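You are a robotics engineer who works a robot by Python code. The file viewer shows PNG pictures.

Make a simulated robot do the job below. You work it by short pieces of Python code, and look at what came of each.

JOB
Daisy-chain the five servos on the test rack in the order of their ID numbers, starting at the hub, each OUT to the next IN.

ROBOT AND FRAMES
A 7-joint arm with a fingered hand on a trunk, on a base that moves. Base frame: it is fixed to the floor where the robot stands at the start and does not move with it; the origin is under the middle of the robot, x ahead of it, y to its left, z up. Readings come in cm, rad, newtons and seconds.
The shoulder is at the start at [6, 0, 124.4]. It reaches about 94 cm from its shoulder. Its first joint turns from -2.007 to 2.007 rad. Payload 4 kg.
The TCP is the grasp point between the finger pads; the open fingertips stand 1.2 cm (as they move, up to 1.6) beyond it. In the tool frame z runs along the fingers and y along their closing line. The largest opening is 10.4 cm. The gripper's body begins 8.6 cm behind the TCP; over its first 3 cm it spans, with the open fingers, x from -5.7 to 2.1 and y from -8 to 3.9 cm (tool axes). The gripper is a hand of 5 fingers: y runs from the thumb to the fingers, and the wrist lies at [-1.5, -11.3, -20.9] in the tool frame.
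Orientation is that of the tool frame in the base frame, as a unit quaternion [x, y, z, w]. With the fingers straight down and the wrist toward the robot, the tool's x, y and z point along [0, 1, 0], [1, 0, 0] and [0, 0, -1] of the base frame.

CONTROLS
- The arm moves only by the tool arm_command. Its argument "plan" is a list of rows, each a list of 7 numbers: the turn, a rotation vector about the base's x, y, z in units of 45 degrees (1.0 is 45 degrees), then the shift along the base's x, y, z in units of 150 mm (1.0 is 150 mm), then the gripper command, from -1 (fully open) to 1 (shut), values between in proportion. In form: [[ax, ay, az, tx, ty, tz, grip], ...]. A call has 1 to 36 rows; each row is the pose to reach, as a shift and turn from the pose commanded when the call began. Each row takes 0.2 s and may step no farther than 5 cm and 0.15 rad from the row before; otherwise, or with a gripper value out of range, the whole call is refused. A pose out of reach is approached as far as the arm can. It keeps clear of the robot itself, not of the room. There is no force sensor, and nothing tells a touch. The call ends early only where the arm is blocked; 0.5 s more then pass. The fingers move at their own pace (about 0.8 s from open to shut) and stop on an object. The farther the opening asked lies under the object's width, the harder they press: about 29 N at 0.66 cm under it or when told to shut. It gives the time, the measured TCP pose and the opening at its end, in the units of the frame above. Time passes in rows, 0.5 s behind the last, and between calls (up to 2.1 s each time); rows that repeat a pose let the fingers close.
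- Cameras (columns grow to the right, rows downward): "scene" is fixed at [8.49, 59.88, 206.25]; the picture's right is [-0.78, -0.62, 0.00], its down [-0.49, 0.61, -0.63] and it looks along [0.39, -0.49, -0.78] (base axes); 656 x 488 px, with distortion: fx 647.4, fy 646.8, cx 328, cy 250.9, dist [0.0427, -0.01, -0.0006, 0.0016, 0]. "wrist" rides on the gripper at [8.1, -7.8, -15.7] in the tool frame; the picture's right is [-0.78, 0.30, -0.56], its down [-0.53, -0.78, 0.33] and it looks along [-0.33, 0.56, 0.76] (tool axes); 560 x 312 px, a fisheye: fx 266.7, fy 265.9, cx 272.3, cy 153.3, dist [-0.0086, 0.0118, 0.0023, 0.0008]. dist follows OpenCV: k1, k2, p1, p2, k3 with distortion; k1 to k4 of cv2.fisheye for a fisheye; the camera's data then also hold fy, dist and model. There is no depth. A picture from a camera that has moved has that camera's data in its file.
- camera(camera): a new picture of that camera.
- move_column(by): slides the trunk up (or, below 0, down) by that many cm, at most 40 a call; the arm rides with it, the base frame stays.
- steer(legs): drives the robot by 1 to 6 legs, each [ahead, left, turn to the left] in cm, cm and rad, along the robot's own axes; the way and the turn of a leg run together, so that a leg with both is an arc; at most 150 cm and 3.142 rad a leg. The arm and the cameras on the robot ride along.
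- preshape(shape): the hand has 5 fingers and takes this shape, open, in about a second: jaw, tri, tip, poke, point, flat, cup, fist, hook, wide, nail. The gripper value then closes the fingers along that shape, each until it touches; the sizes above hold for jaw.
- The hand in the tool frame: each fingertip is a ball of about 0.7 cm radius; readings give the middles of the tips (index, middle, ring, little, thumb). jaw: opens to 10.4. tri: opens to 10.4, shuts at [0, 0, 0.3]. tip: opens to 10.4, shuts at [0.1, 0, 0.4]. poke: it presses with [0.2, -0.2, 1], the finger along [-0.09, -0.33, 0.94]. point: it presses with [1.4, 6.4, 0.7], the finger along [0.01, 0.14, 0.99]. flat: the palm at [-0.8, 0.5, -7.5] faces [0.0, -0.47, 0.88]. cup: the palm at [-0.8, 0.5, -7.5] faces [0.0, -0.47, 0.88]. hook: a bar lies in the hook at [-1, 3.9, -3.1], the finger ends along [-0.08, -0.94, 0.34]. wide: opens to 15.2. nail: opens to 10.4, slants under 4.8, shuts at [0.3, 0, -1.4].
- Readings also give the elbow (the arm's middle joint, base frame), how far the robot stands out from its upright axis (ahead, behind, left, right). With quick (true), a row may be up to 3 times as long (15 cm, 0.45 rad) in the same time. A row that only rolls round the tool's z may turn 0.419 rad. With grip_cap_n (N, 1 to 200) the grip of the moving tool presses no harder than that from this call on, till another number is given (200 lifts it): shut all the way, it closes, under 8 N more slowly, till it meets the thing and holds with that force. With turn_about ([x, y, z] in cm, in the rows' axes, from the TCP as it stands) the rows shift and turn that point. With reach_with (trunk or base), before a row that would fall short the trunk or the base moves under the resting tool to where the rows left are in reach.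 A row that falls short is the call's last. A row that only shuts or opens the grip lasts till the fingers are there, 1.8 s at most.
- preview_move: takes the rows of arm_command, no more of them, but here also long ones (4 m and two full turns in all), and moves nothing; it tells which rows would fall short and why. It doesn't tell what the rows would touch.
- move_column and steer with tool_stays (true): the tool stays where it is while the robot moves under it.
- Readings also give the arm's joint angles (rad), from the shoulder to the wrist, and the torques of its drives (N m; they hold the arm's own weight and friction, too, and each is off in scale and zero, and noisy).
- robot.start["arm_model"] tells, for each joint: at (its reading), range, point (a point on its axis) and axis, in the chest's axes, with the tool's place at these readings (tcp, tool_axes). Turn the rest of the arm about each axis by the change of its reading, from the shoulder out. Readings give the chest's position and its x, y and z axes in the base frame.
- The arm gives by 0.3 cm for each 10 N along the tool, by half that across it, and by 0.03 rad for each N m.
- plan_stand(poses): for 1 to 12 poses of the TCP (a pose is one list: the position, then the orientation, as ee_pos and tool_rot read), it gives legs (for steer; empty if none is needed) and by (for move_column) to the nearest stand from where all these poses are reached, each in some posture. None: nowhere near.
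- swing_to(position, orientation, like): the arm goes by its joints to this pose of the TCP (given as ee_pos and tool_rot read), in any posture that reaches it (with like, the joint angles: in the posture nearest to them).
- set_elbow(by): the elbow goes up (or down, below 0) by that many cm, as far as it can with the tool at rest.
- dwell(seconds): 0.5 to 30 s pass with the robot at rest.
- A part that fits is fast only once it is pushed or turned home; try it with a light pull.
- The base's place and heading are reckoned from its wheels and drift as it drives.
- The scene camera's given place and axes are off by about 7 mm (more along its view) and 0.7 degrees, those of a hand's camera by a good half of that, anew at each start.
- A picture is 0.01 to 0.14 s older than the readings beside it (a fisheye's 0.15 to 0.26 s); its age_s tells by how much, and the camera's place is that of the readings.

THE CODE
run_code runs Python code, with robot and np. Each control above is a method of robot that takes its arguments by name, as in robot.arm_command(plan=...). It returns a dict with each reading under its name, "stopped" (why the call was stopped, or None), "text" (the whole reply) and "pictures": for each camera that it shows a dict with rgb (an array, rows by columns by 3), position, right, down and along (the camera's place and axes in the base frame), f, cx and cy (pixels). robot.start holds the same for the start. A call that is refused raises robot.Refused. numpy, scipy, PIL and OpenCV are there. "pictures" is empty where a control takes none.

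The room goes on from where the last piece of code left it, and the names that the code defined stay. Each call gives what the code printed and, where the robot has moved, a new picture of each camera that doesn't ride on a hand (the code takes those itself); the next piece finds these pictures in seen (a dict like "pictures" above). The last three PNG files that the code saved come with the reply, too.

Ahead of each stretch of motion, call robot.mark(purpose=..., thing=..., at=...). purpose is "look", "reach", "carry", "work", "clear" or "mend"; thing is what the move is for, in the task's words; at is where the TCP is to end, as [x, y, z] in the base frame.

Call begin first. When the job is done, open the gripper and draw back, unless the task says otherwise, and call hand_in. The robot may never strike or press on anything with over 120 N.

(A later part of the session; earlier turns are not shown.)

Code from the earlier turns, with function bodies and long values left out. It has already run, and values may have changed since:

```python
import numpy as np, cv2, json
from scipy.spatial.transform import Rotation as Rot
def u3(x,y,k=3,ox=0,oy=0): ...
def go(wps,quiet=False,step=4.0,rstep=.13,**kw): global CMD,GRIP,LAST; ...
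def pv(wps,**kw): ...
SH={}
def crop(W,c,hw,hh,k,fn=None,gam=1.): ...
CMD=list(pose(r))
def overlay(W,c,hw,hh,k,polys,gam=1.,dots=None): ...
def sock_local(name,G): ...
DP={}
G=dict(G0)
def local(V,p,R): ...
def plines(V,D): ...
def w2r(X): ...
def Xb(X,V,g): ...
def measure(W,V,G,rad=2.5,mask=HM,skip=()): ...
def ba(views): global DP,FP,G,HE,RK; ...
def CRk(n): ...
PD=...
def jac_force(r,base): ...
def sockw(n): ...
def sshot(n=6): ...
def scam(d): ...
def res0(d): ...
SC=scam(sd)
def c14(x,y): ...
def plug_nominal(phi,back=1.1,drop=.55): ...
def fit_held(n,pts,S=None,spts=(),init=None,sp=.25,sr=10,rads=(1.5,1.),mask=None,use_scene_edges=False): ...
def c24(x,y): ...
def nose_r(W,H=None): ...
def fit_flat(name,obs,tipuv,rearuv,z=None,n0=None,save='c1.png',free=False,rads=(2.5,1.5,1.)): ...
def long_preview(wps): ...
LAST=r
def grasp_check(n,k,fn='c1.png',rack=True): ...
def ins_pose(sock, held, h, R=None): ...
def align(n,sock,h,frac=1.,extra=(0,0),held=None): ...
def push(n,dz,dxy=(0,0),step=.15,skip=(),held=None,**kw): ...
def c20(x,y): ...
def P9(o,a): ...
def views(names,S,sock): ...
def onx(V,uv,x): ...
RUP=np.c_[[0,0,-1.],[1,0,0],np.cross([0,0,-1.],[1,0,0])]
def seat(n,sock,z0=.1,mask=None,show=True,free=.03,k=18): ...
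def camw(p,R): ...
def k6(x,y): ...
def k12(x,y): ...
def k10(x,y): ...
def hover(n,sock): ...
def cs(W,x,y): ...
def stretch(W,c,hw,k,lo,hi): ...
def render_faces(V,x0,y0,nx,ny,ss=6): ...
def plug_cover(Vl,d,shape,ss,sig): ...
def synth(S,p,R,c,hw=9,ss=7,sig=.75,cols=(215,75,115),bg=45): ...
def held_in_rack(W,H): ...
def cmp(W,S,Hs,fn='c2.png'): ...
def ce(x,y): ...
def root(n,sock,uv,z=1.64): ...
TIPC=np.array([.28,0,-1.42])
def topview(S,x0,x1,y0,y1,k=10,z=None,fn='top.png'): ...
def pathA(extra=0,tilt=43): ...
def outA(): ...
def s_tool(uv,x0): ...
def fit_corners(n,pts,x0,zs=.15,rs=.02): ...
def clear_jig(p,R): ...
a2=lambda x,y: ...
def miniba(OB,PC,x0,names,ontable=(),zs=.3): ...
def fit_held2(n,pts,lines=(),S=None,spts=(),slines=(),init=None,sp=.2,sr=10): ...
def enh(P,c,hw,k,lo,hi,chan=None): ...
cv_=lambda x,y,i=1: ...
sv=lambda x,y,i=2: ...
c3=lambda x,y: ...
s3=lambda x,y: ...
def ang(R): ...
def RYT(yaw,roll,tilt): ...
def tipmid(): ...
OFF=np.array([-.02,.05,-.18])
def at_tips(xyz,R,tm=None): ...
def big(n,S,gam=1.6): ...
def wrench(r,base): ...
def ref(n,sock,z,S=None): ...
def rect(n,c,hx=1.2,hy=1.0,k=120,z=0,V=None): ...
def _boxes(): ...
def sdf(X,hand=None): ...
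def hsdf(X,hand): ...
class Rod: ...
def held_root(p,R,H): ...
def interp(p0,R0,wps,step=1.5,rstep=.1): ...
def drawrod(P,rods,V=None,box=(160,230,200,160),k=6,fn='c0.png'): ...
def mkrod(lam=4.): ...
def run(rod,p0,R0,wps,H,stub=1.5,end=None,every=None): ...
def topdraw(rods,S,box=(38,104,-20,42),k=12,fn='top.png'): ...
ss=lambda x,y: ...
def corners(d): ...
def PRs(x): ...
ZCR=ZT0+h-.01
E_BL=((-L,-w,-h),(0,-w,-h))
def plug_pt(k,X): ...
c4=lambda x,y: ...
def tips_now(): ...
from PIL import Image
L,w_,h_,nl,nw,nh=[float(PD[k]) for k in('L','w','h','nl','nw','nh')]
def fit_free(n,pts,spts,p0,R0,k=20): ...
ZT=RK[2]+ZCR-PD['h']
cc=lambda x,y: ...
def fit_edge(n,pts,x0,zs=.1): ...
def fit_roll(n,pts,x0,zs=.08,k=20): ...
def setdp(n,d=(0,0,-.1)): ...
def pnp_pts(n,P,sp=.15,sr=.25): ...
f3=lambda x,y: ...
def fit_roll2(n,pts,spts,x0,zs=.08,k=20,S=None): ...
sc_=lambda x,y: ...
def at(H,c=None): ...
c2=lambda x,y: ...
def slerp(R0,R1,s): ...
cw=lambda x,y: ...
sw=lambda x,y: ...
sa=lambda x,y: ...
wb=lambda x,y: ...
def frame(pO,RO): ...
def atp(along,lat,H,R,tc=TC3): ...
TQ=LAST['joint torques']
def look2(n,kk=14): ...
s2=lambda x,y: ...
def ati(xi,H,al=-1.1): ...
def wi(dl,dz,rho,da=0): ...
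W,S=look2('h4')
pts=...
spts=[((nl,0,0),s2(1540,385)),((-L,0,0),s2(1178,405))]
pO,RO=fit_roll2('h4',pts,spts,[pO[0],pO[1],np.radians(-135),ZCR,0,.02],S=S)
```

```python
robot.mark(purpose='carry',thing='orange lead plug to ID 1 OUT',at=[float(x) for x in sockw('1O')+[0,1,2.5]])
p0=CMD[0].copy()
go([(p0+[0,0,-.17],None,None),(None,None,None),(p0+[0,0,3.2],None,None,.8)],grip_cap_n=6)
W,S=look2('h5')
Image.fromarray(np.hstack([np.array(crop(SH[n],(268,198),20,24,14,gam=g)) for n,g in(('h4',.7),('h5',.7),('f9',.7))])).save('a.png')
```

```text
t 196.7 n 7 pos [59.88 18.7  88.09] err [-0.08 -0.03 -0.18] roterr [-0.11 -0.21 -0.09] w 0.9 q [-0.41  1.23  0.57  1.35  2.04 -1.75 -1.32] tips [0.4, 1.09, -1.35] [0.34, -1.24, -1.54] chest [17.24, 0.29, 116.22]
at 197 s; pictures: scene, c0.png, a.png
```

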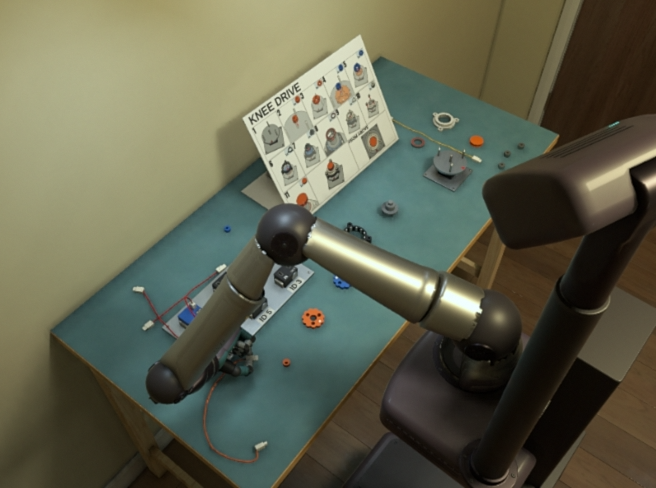

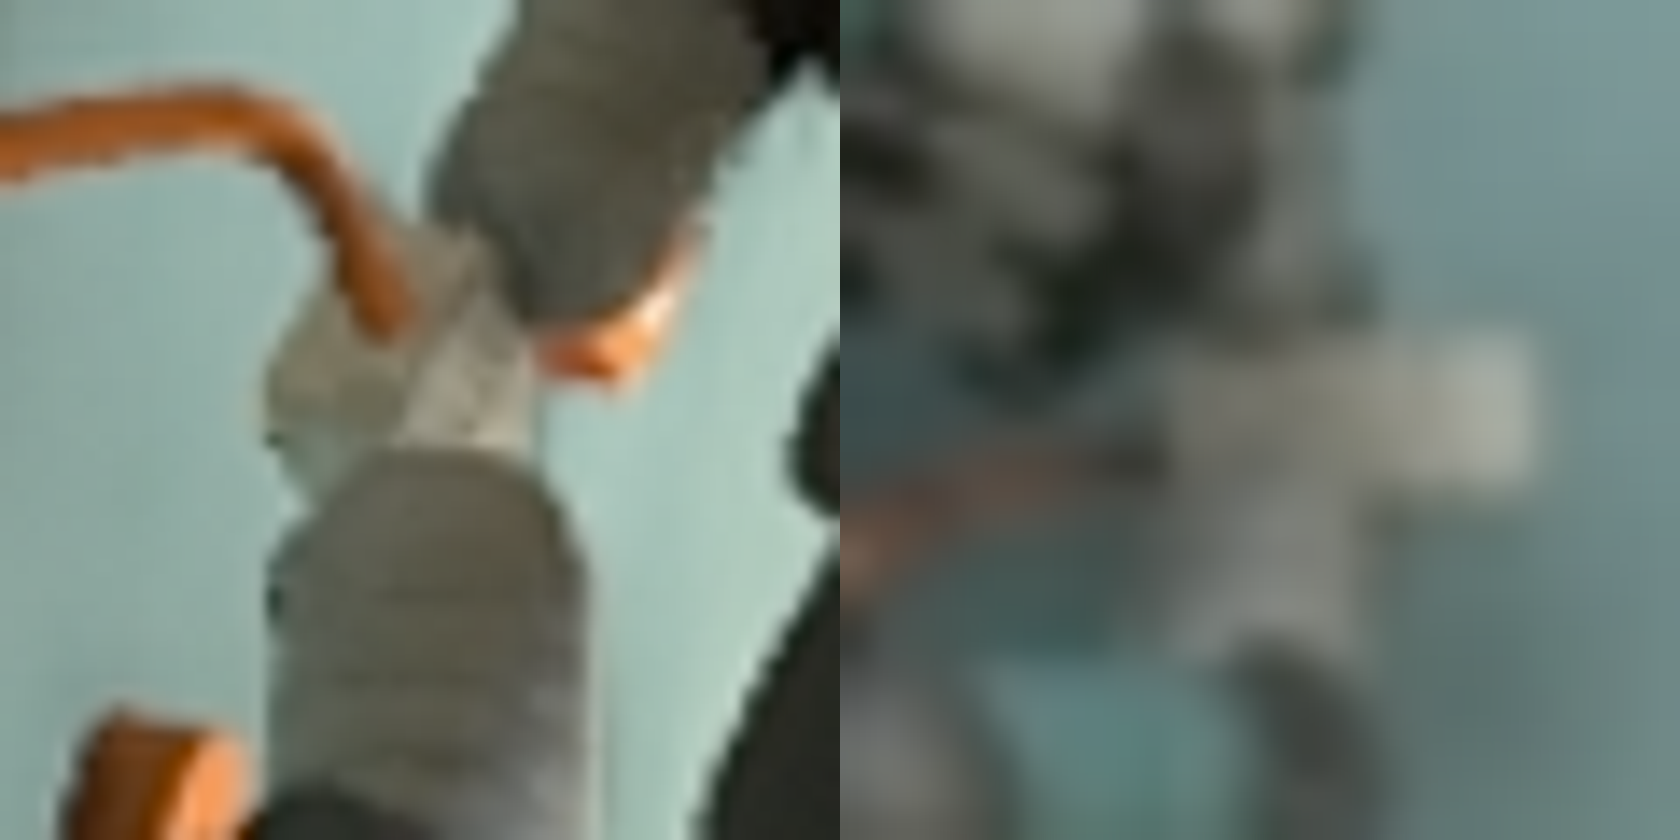

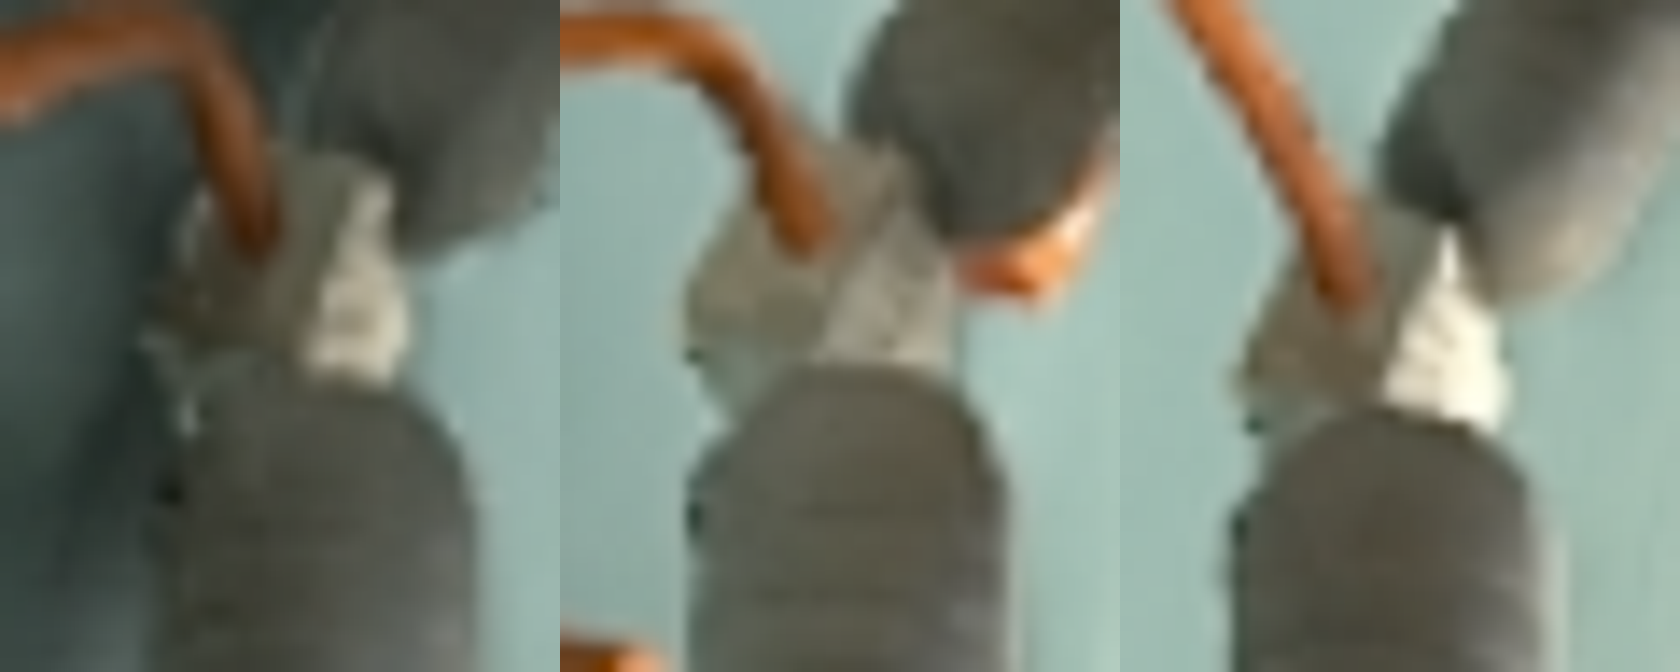

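```python
DP['h5']=DP['h1'].copy();W['vp']=W['tp']+DP['h5'][:3];W['vR']=Rot.from_rotvec(DP['h5'][3:]).as_matrix()@W['tR']
pn,Rn=plug_nominal(47,1.15,.42);Hn=(pn+[0,-.05,0],Rn)
pts=[((-L,w_,h_),c2(478,250),.7),((-L,-w_,h_),c2(398,435),.6),((-L,-w_,-h_),c2(255,405),.6),((-L,0,0),c2(382,328),.6),((0,w_,h_),c2(535,400),1.)]
spts=[((nl,0,0),s2(1535,408),.7),((-L,0,0),s2(1170,435),1)]
so=W['so'].copy();W['so']=so+2
H1=fit_held2('h5',pts,S=S,spts=spts,init=Hn,sp=.15,sr=10)
print('nose in tool',H1[1][:,0],'width',H1[1][:,1])
p,R=ins_pose('1O',H1,1.0);print(p,ang(R))
p=p-OFF;Ra=CMD[1]
w=[(np.array([60.3,18,91.]),slerp(Ra,R,.25),None),(np.array([63.5,16.3,93.]),slerp(Ra,R,.65),None),(p+[-2.2,-1.,1.8],R,None),(p+[-.3,-.2,.8],R,None,2),(p,R,None,.8)]
pv(w,rstep=.12)
```

```text
res [ 0.9 -1.1 -0.   1.   0.5  0.2 -1.  -0.6  0.3  0.1  0.5  1.   1.1  1.2]
rot(roll,pitch,yaw) [ 3.68 -3.48 -0.11] sd [0.07 0.07 0.09] [2.3  2.66 2.13]
in rack: shoulder [-14.12  10.37  -0.29] nose tip [-14.65   9.87  -0.25] axis [-0.73 -0.68  0.06] width dir [ 0.69 -0.72  0.07]
tips in plug [-1.07  1.09  0.28 -1.14 -1.22  0.61]
nose in tool [-0.73 -0.    0.69] width [-0.05  1.   -0.04]
[69.55 18.39 90.27] yaw 5.9 roll -0.2 tilt -46.5
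21 every row is in reach
fingertips at the last pose, as now bent (base frame): [[70.7, 17.7, 91.6], [69.7, 13.6, 93.7], [69.7, 11.9, 93.0], [69.8, 10.7, 92.4], [68.4, 17.4, 91.6]]
at 197 s; pictures: scene, c1.png
```

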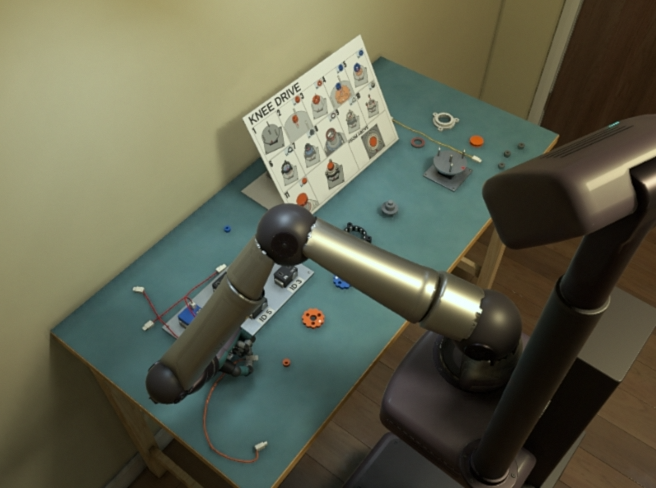

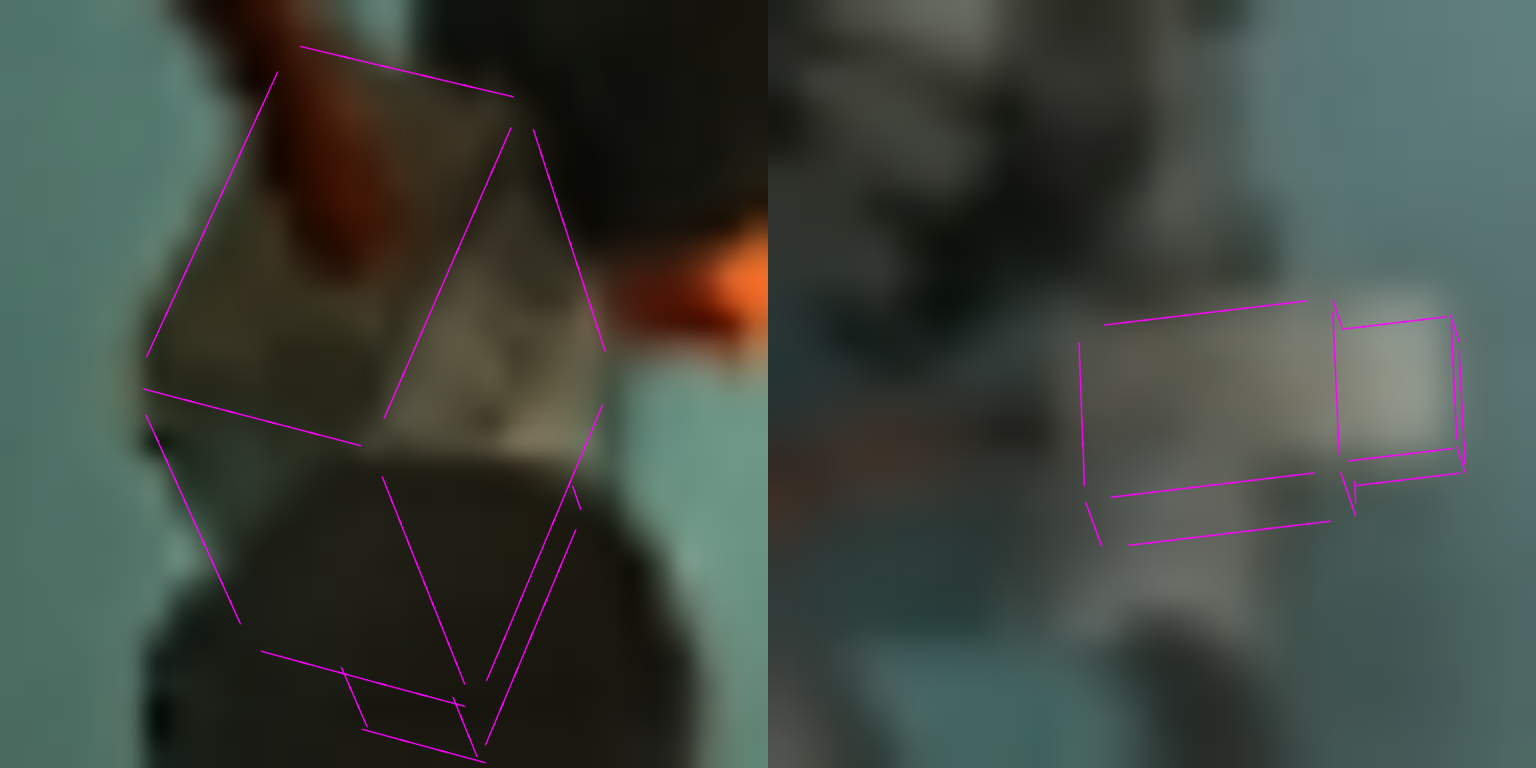

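```python
go(w,rstep=.12,grip_cap_n=6);TQ=LAST['joint torques']
W,S=hover('h6','1O');big('h6',S,gam=1.4)
```

```text
t 201.6 n 21 pos [69.53 18.2  90.33] err [-0.04 -0.14 -0.12] roterr [ 0.14  0.16 -0.17] w 0.71 q [ 0.85  1.42  1.06  1.97  0.25 -0.2  -0.71] tips [0.33, 1.02, -1.37] [0.32, -1.21, -1.48] chest [17.19, 0.03, 116.21]
h6 edges 90 med 0.11 dp [-0.06  0.04 -0.06] [0.04 0.04 0.03] TCP [69.47 18.24 90.27] minus cmd [-0.1  -0.09 -0.18] [ 0.18  0.2  -0.14]
wrist origin 251,181 k24; scene origin [210 312] k32 at x offset 768
at 202 s; pictures: scene, w_h6.png, c1.png, c0.png
```

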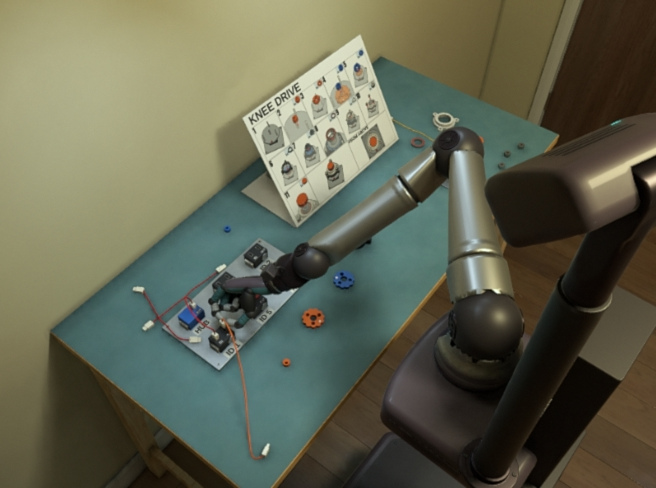

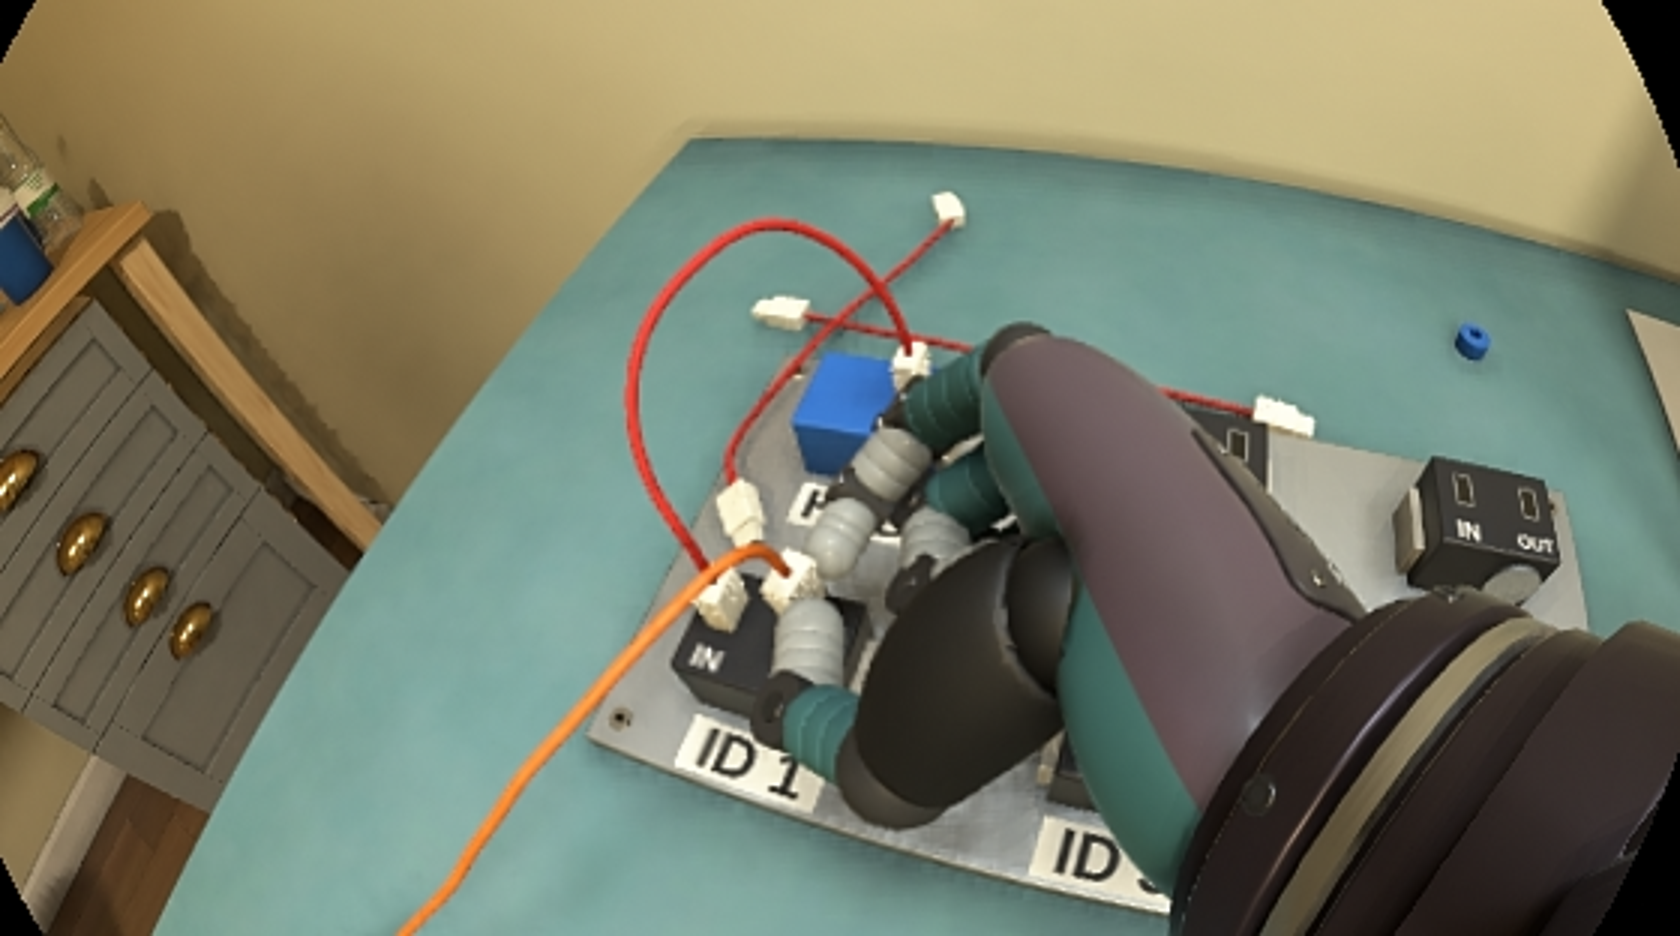

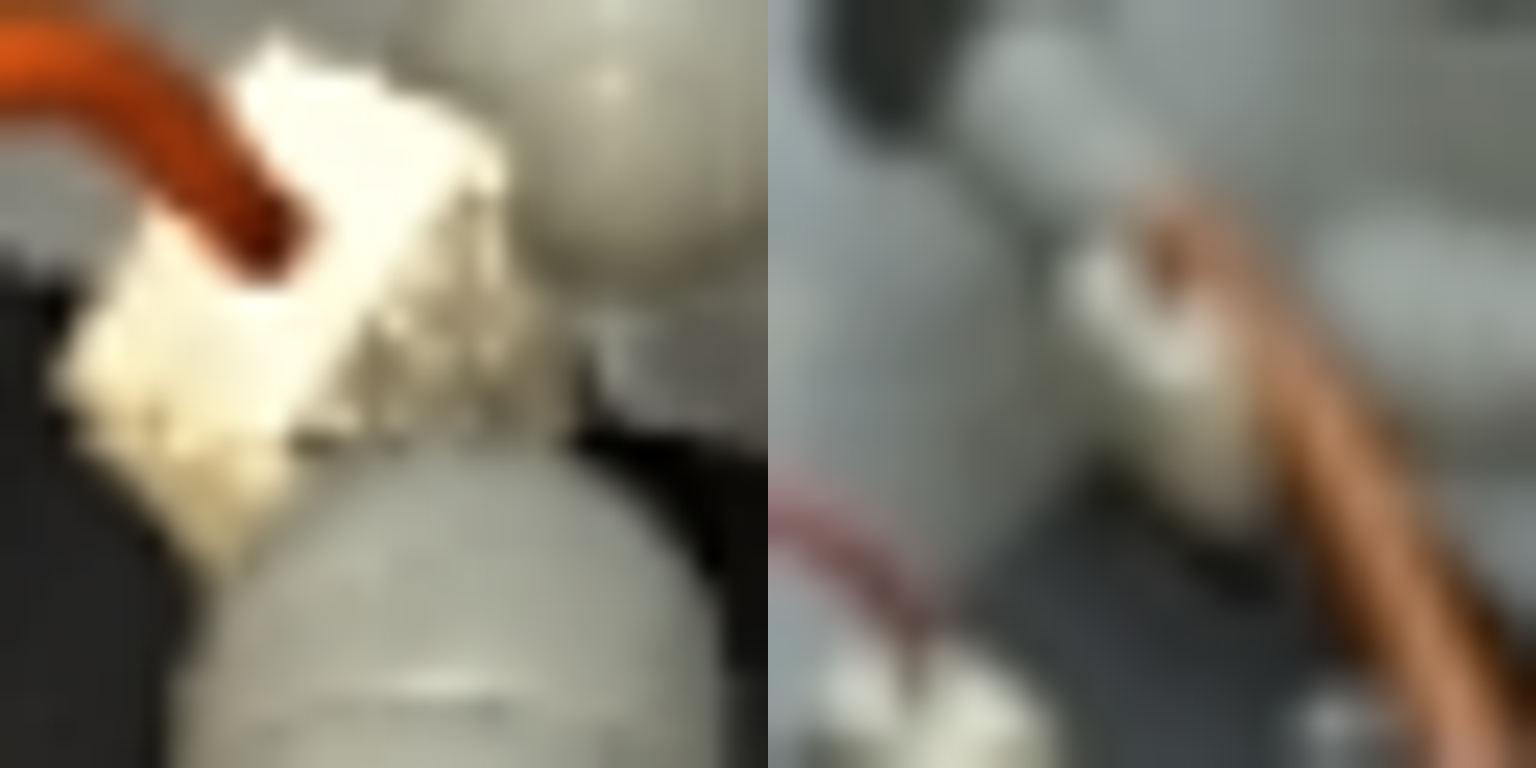

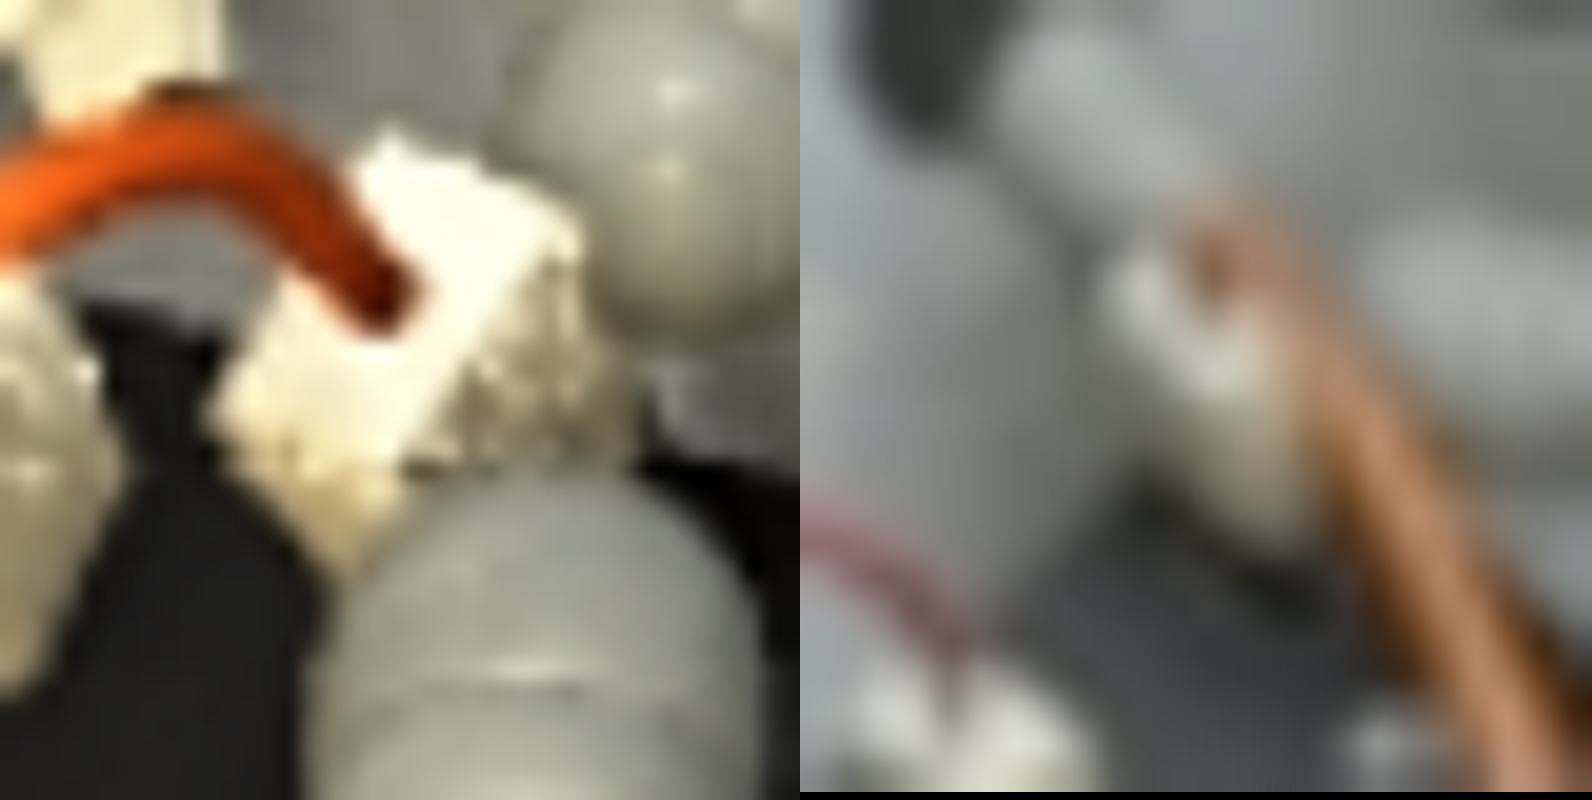

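```python
print(E_BL)
pts=[((-L,w_,h_),c3(578,215),.7),((-L,w_,-h_),c3(385,132),.6),((-L,-w_,h_),c3(400,468),.7),((-L,-w_,-h_),c3(205,415),.5),((-L,0,0),c3(388,302),.6)]
lines=[E_BL+(c3(335,582),.5)]
spts=[((-L,w_,-h_),s3(1105,275),.8),((-L,-w_,-h_),s3(1225,395),.8)]
H2=fit_held2('h6',pts,lines,S,spts,init=H1,sp=.2,sr=15)
print('nose in tool',H2[1][:,0],'width',H2[1][:,1],'socket',sock_local('1O',G))
```

```text
((-1.63, -0.6, -0.37), (0, -0.6, -0.37))
res [-0.9 -1.2  0.4  0.1 -0.6  1.   1.  -0.5  0.2  0.2 -0.4  0.4  0.3  0.3  0.4]
rot(roll,pitch,yaw) [ 9.27 -4.54  2.7 ] sd [0.08 0.11 0.14] [1.97 4.19 2.92]
in rack: shoulder [-4.58  9.06  1.75] nose tip [-4.55  9.    1.03] axis [ 0.04 -0.08 -1.  ] width dir [ 0.99 -0.16  0.05]
tips in plug [-0.93  1.12  0.25 -1.06 -1.03  0.84]
nose in tool [-0.78  0.03  0.62] width [-0.12  0.97 -0.2 ] socket [-4.5  9.2  0. ]
at 202 s; pictures: c1.png
```

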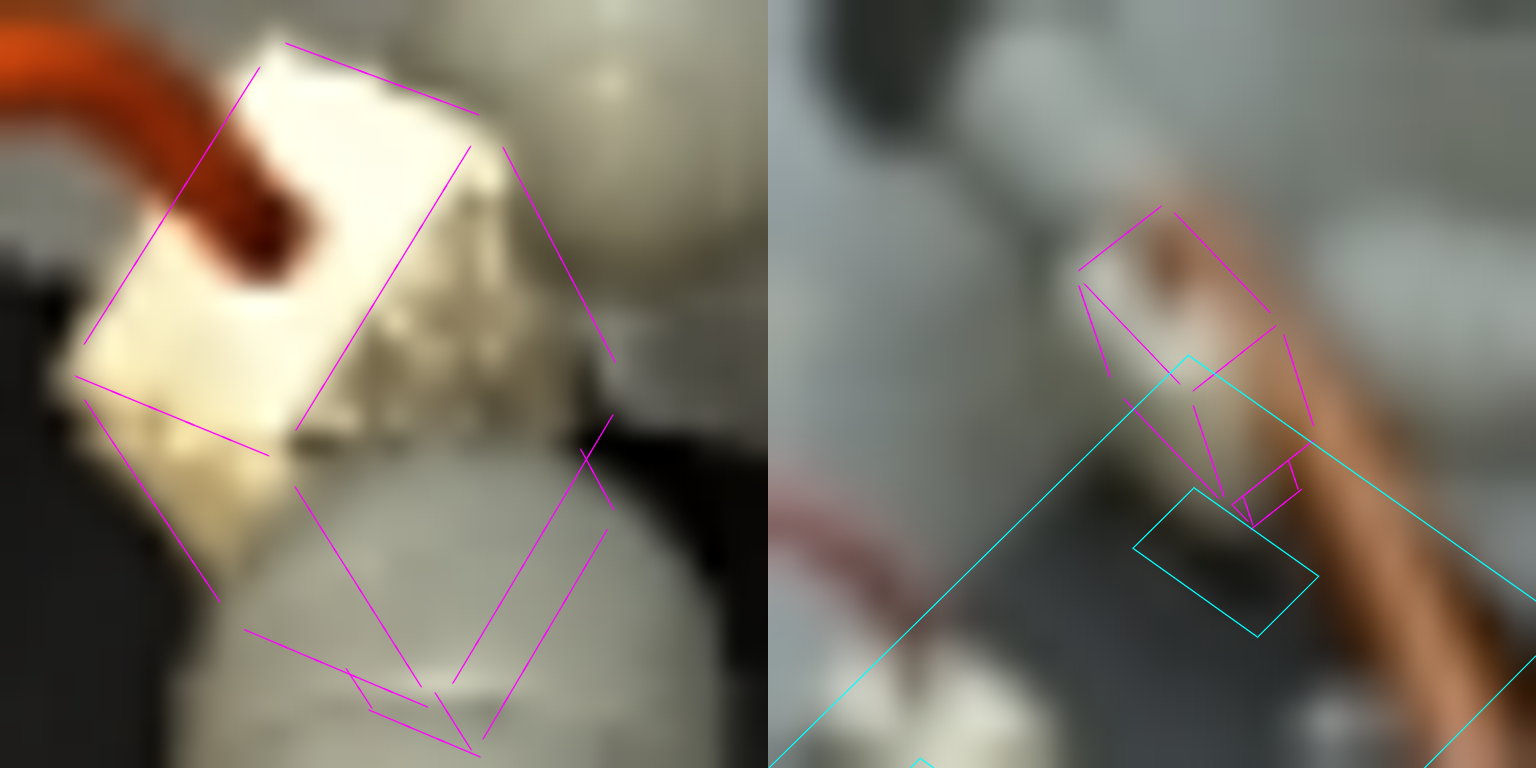

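```python
S=sshot(24);W=SH['h6'];W['S']=S
a=crop(S,W['so']+12,12,12,36,gam=1.);a=np.array(a).astype(float);a=np.clip((a-30)/(200-30),0,1)**.8*255
Vs=local(SC,sock_local('1O',G)+[0,0,1.75],RUP);Vn=local(SC,sock_local('1I',G),RUP)
b=overlay(S,W['so']+12,12,12,36,plines(Vs,PD)+plines(Vn,PD),gam=.7)
Image.fromarray(np.hstack([a.astype(np.uint8),b])).save('a.png')
V=CRk('h6');Vo=local(V,sock_local('1O',G)+[0,0,1.75],RUP);Vn=local(V,sock_local('1I',G),RUP)
Image.fromarray(np.hstack([np.array(crop(W,(256,197),26,20,18,gam=2.2)),overlay(W,(256,197),26,20,18,plines(Vo,PD)+plines(Vn,PD),gam=1.3)])).save('b.png')
```

```text
at 202 s; pictures: a.png, b.png
```

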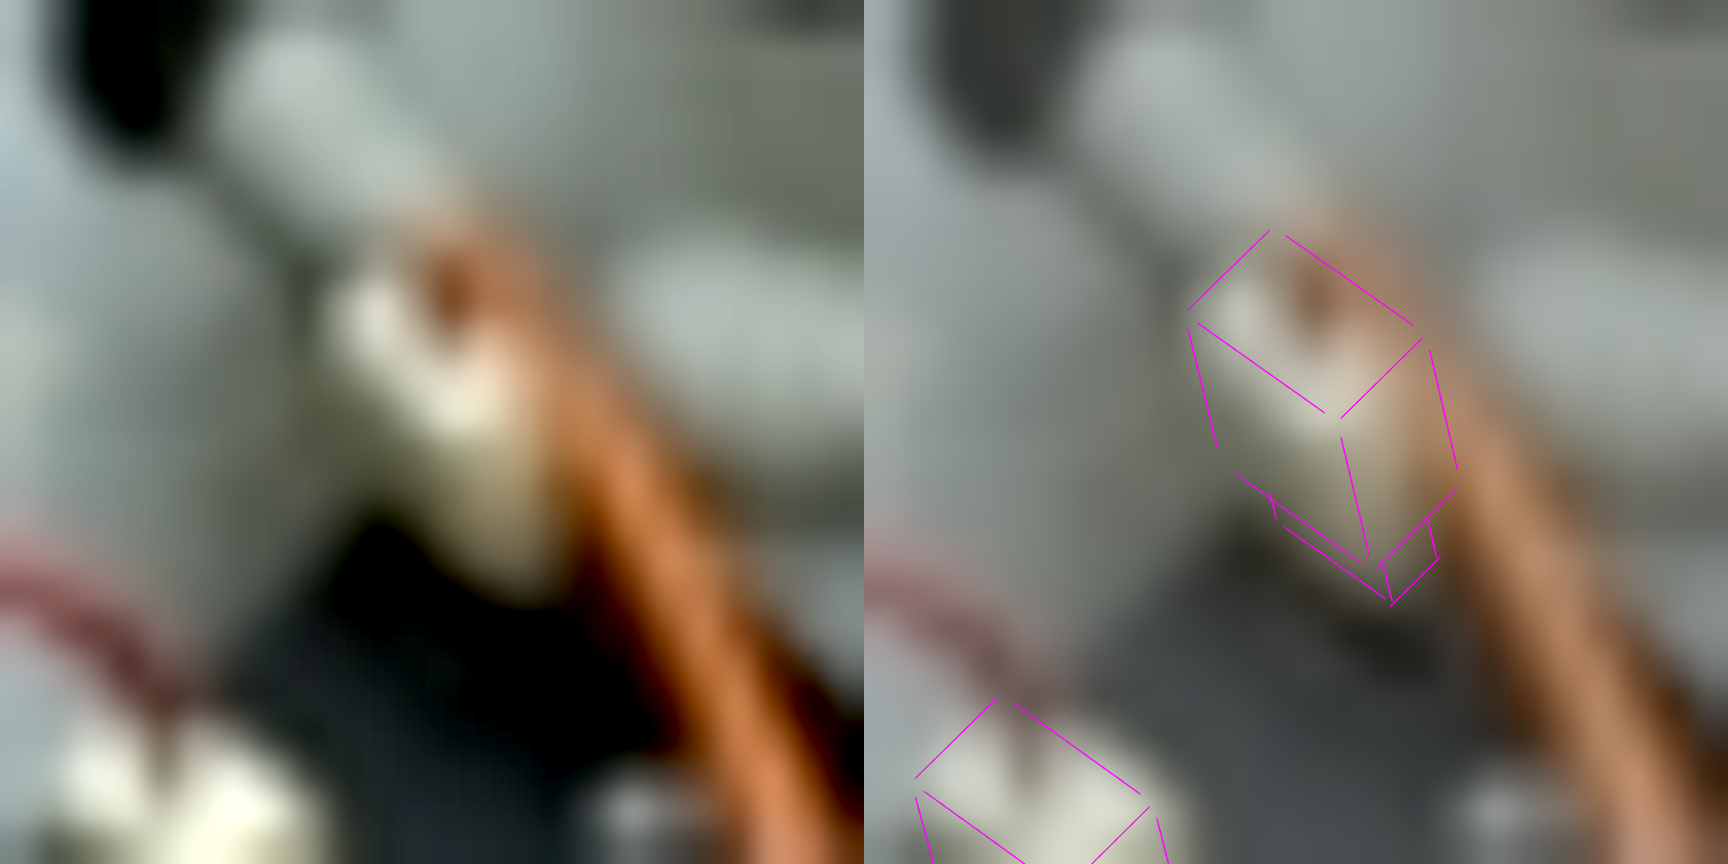

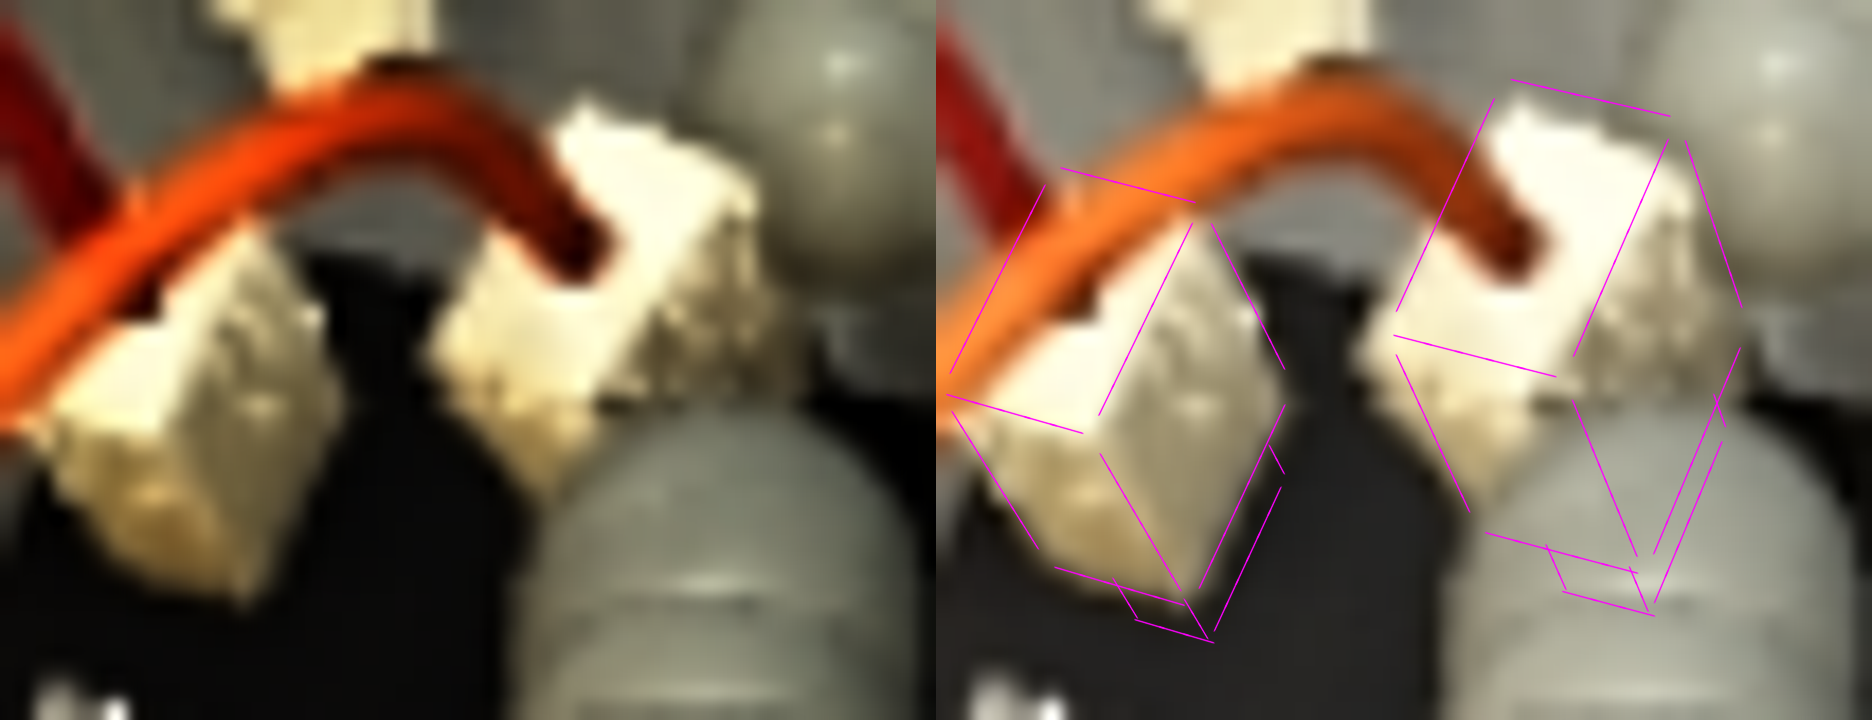

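```python
s4=lambda x,y:u3(x,y,36,*W['so'])
spts=[((-L,w_,-h_),s4(330,315),.6),((-L,-w_,-h_),s4(465,435),.6),((nl,-nw,-nh),s4(530,603),.45)]
slines=[((nl,-nw,-nh),(nl,nw,-nh),s4(440,548),.45)]
pts2=pts+[((0,w_,h_),c3(640,395),1.2)]
H2=fit_held2('h6',pts2,lines,S,spts,slines,init=H1,sp=.2,sr=15)
print('nose in tool',H2[1][:,0],'width',H2[1][:,1],'socket',sock_local('1O',G))
p,R=align('h6','1O',.2);print(p-CMD[0],ang(R))
```

```text
res [-1.  -1.3 -0.  -0.3 -0.2  1.2  1.1 -0.5  0.2  0.1  1.   0.4 -0.9  0.3 -0.1  0.2  0.6 -0.8  0.3 -0.8]
rot(roll,pitch,yaw) [ 8.31 -1.18  4.06] sd [0.06 0.05 0.06] [1.81 1.69 1.53]
in rack: shoulder [-4.5   9.18  1.69] nose tip [-4.46  9.16  0.97] axis [ 0.07 -0.02 -1.  ] width dir [ 0.99 -0.15  0.07]
tips in plug [-0.98  1.08  0.34 -1.19 -1.08  0.89]
nose in tool [-0.74  0.06  0.67] width [-0.09  0.98 -0.2 ] socket [-4.5  9.2  0. ]
turn [0.86 3.89 8.46] nose shift [-0.05  0.04 -0.77]
[-0.04  0.   -0.75] yaw 14.4 roll 3.5 tilt -48.0
at 202 s; pictures: c1.png
```

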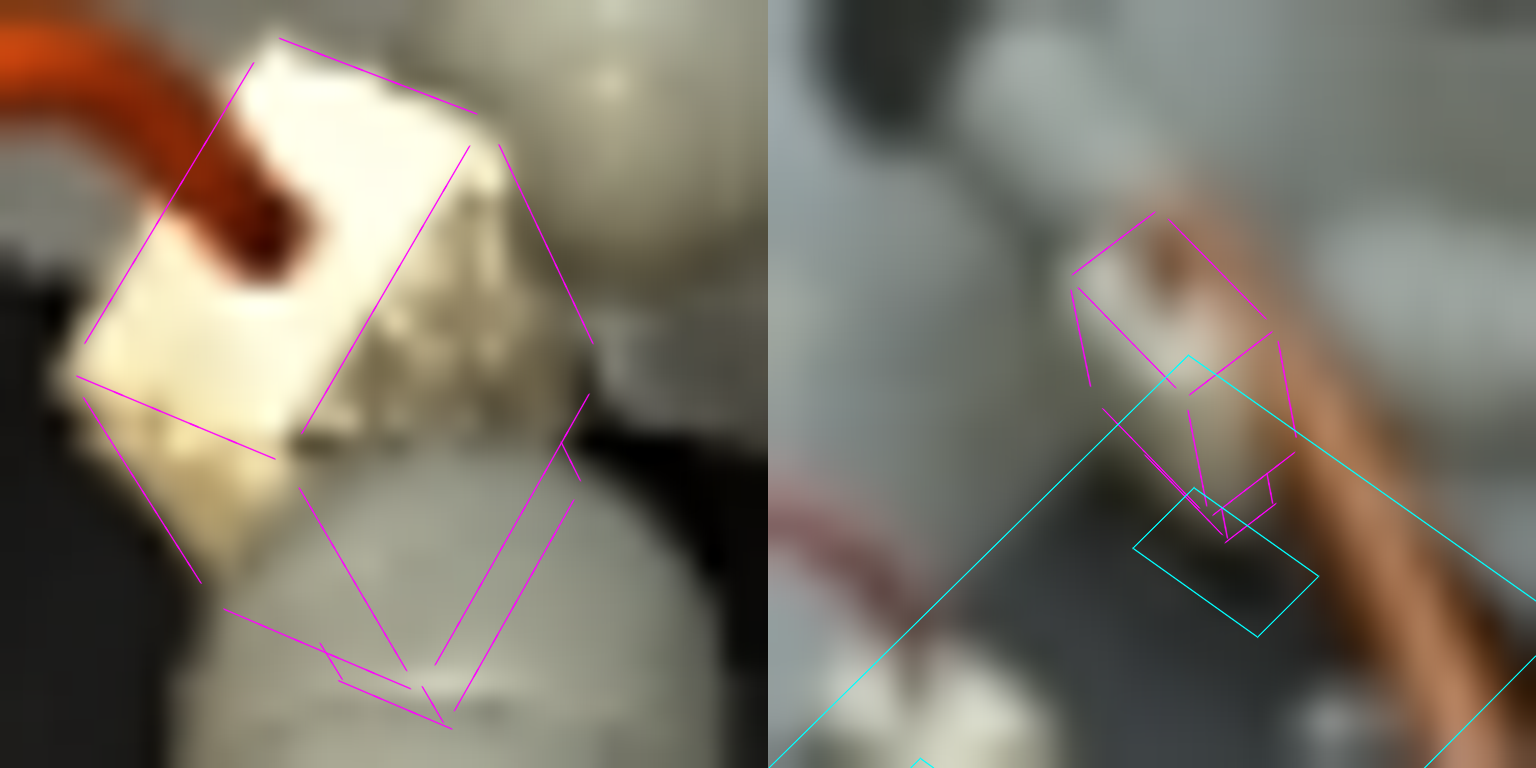

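```python
p,R=align('h6','1O',.2,frac=.92)
go([(p,R,None)],rstep=.14,grip_cap_n=6);TQ=LAST['joint torques']
W,S=hover('h7','1O');S=sshot(16);W['S']=S
def cmp(n,sock,z,nb=None,gam=2.0):
    W=SH[n];S=W['S'];V=CRk(n);s0=sock_local(sock,G)+[0,0,z]
    a=np.array(crop(S,W['so']+12,12,12,33,gam=1.)).astype(float);a=(np.clip((a-25)/(205-25),0,1)**.75*255).astype(np.uint8)
    im1=np.array(crop(W,(263,196),20,20,20,gam=gam))
    Image.fromarray(np.hstack([im1,np.pad(a,((0,8),(0,0),(0,0)))])).save('c0.png')
    b=overlay(S,W['so']+12,12,12,33,plines(local(SC,s0,RUP),PD),gam=.7)
    Image.fromarray(np.hstack([overlay(W,(263,196),20,20,20,plines(local(V,s0,RUP),PD),gam=1.3),np.pad(b,((0,8),(0,0),(0,0)))])).save('c1.png')
print(nose_r(W,H2))
cmp('h7','1O',.93)
```

```text
turn [0.79 3.58 7.78] nose shift [-0.05  0.04 -0.77]
t 202.6 n 2 pos [69.35 18.38 89.59] err [-0.18  0.04 -0.11] roterr [0.15 0.11 0.  ] w 0.71 q [ 0.78  1.37  0.99  1.85  0.28  0.04 -0.7 ] tips [0.33, 1.02, -1.37] [0.32, -1.21, -1.48] chest [17.19, 0.03, 116.21]
h7 edges 92 med 0.09 dp [ 0.13 -0.04  0.  ] [ 0.1  -0.03 -0.25] TCP [69.48 18.34 89.59] minus cmd [-0.05  0.   -0.11] [ 0.26  0.09 -0.24]
wrist origin 251,181 k24; scene origin [210 312] k32 at x offset 768
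(array([-4.45,  9.29,  0.27]), array([[ 0.01,  1.  , -0.01],
       [ 0.  , -0.01, -1.  ],
       [-1.  ,  0.01, -0.  ]]))
at 203 s; pictures: scene, w_h7.png, c0.png, c1.png
```

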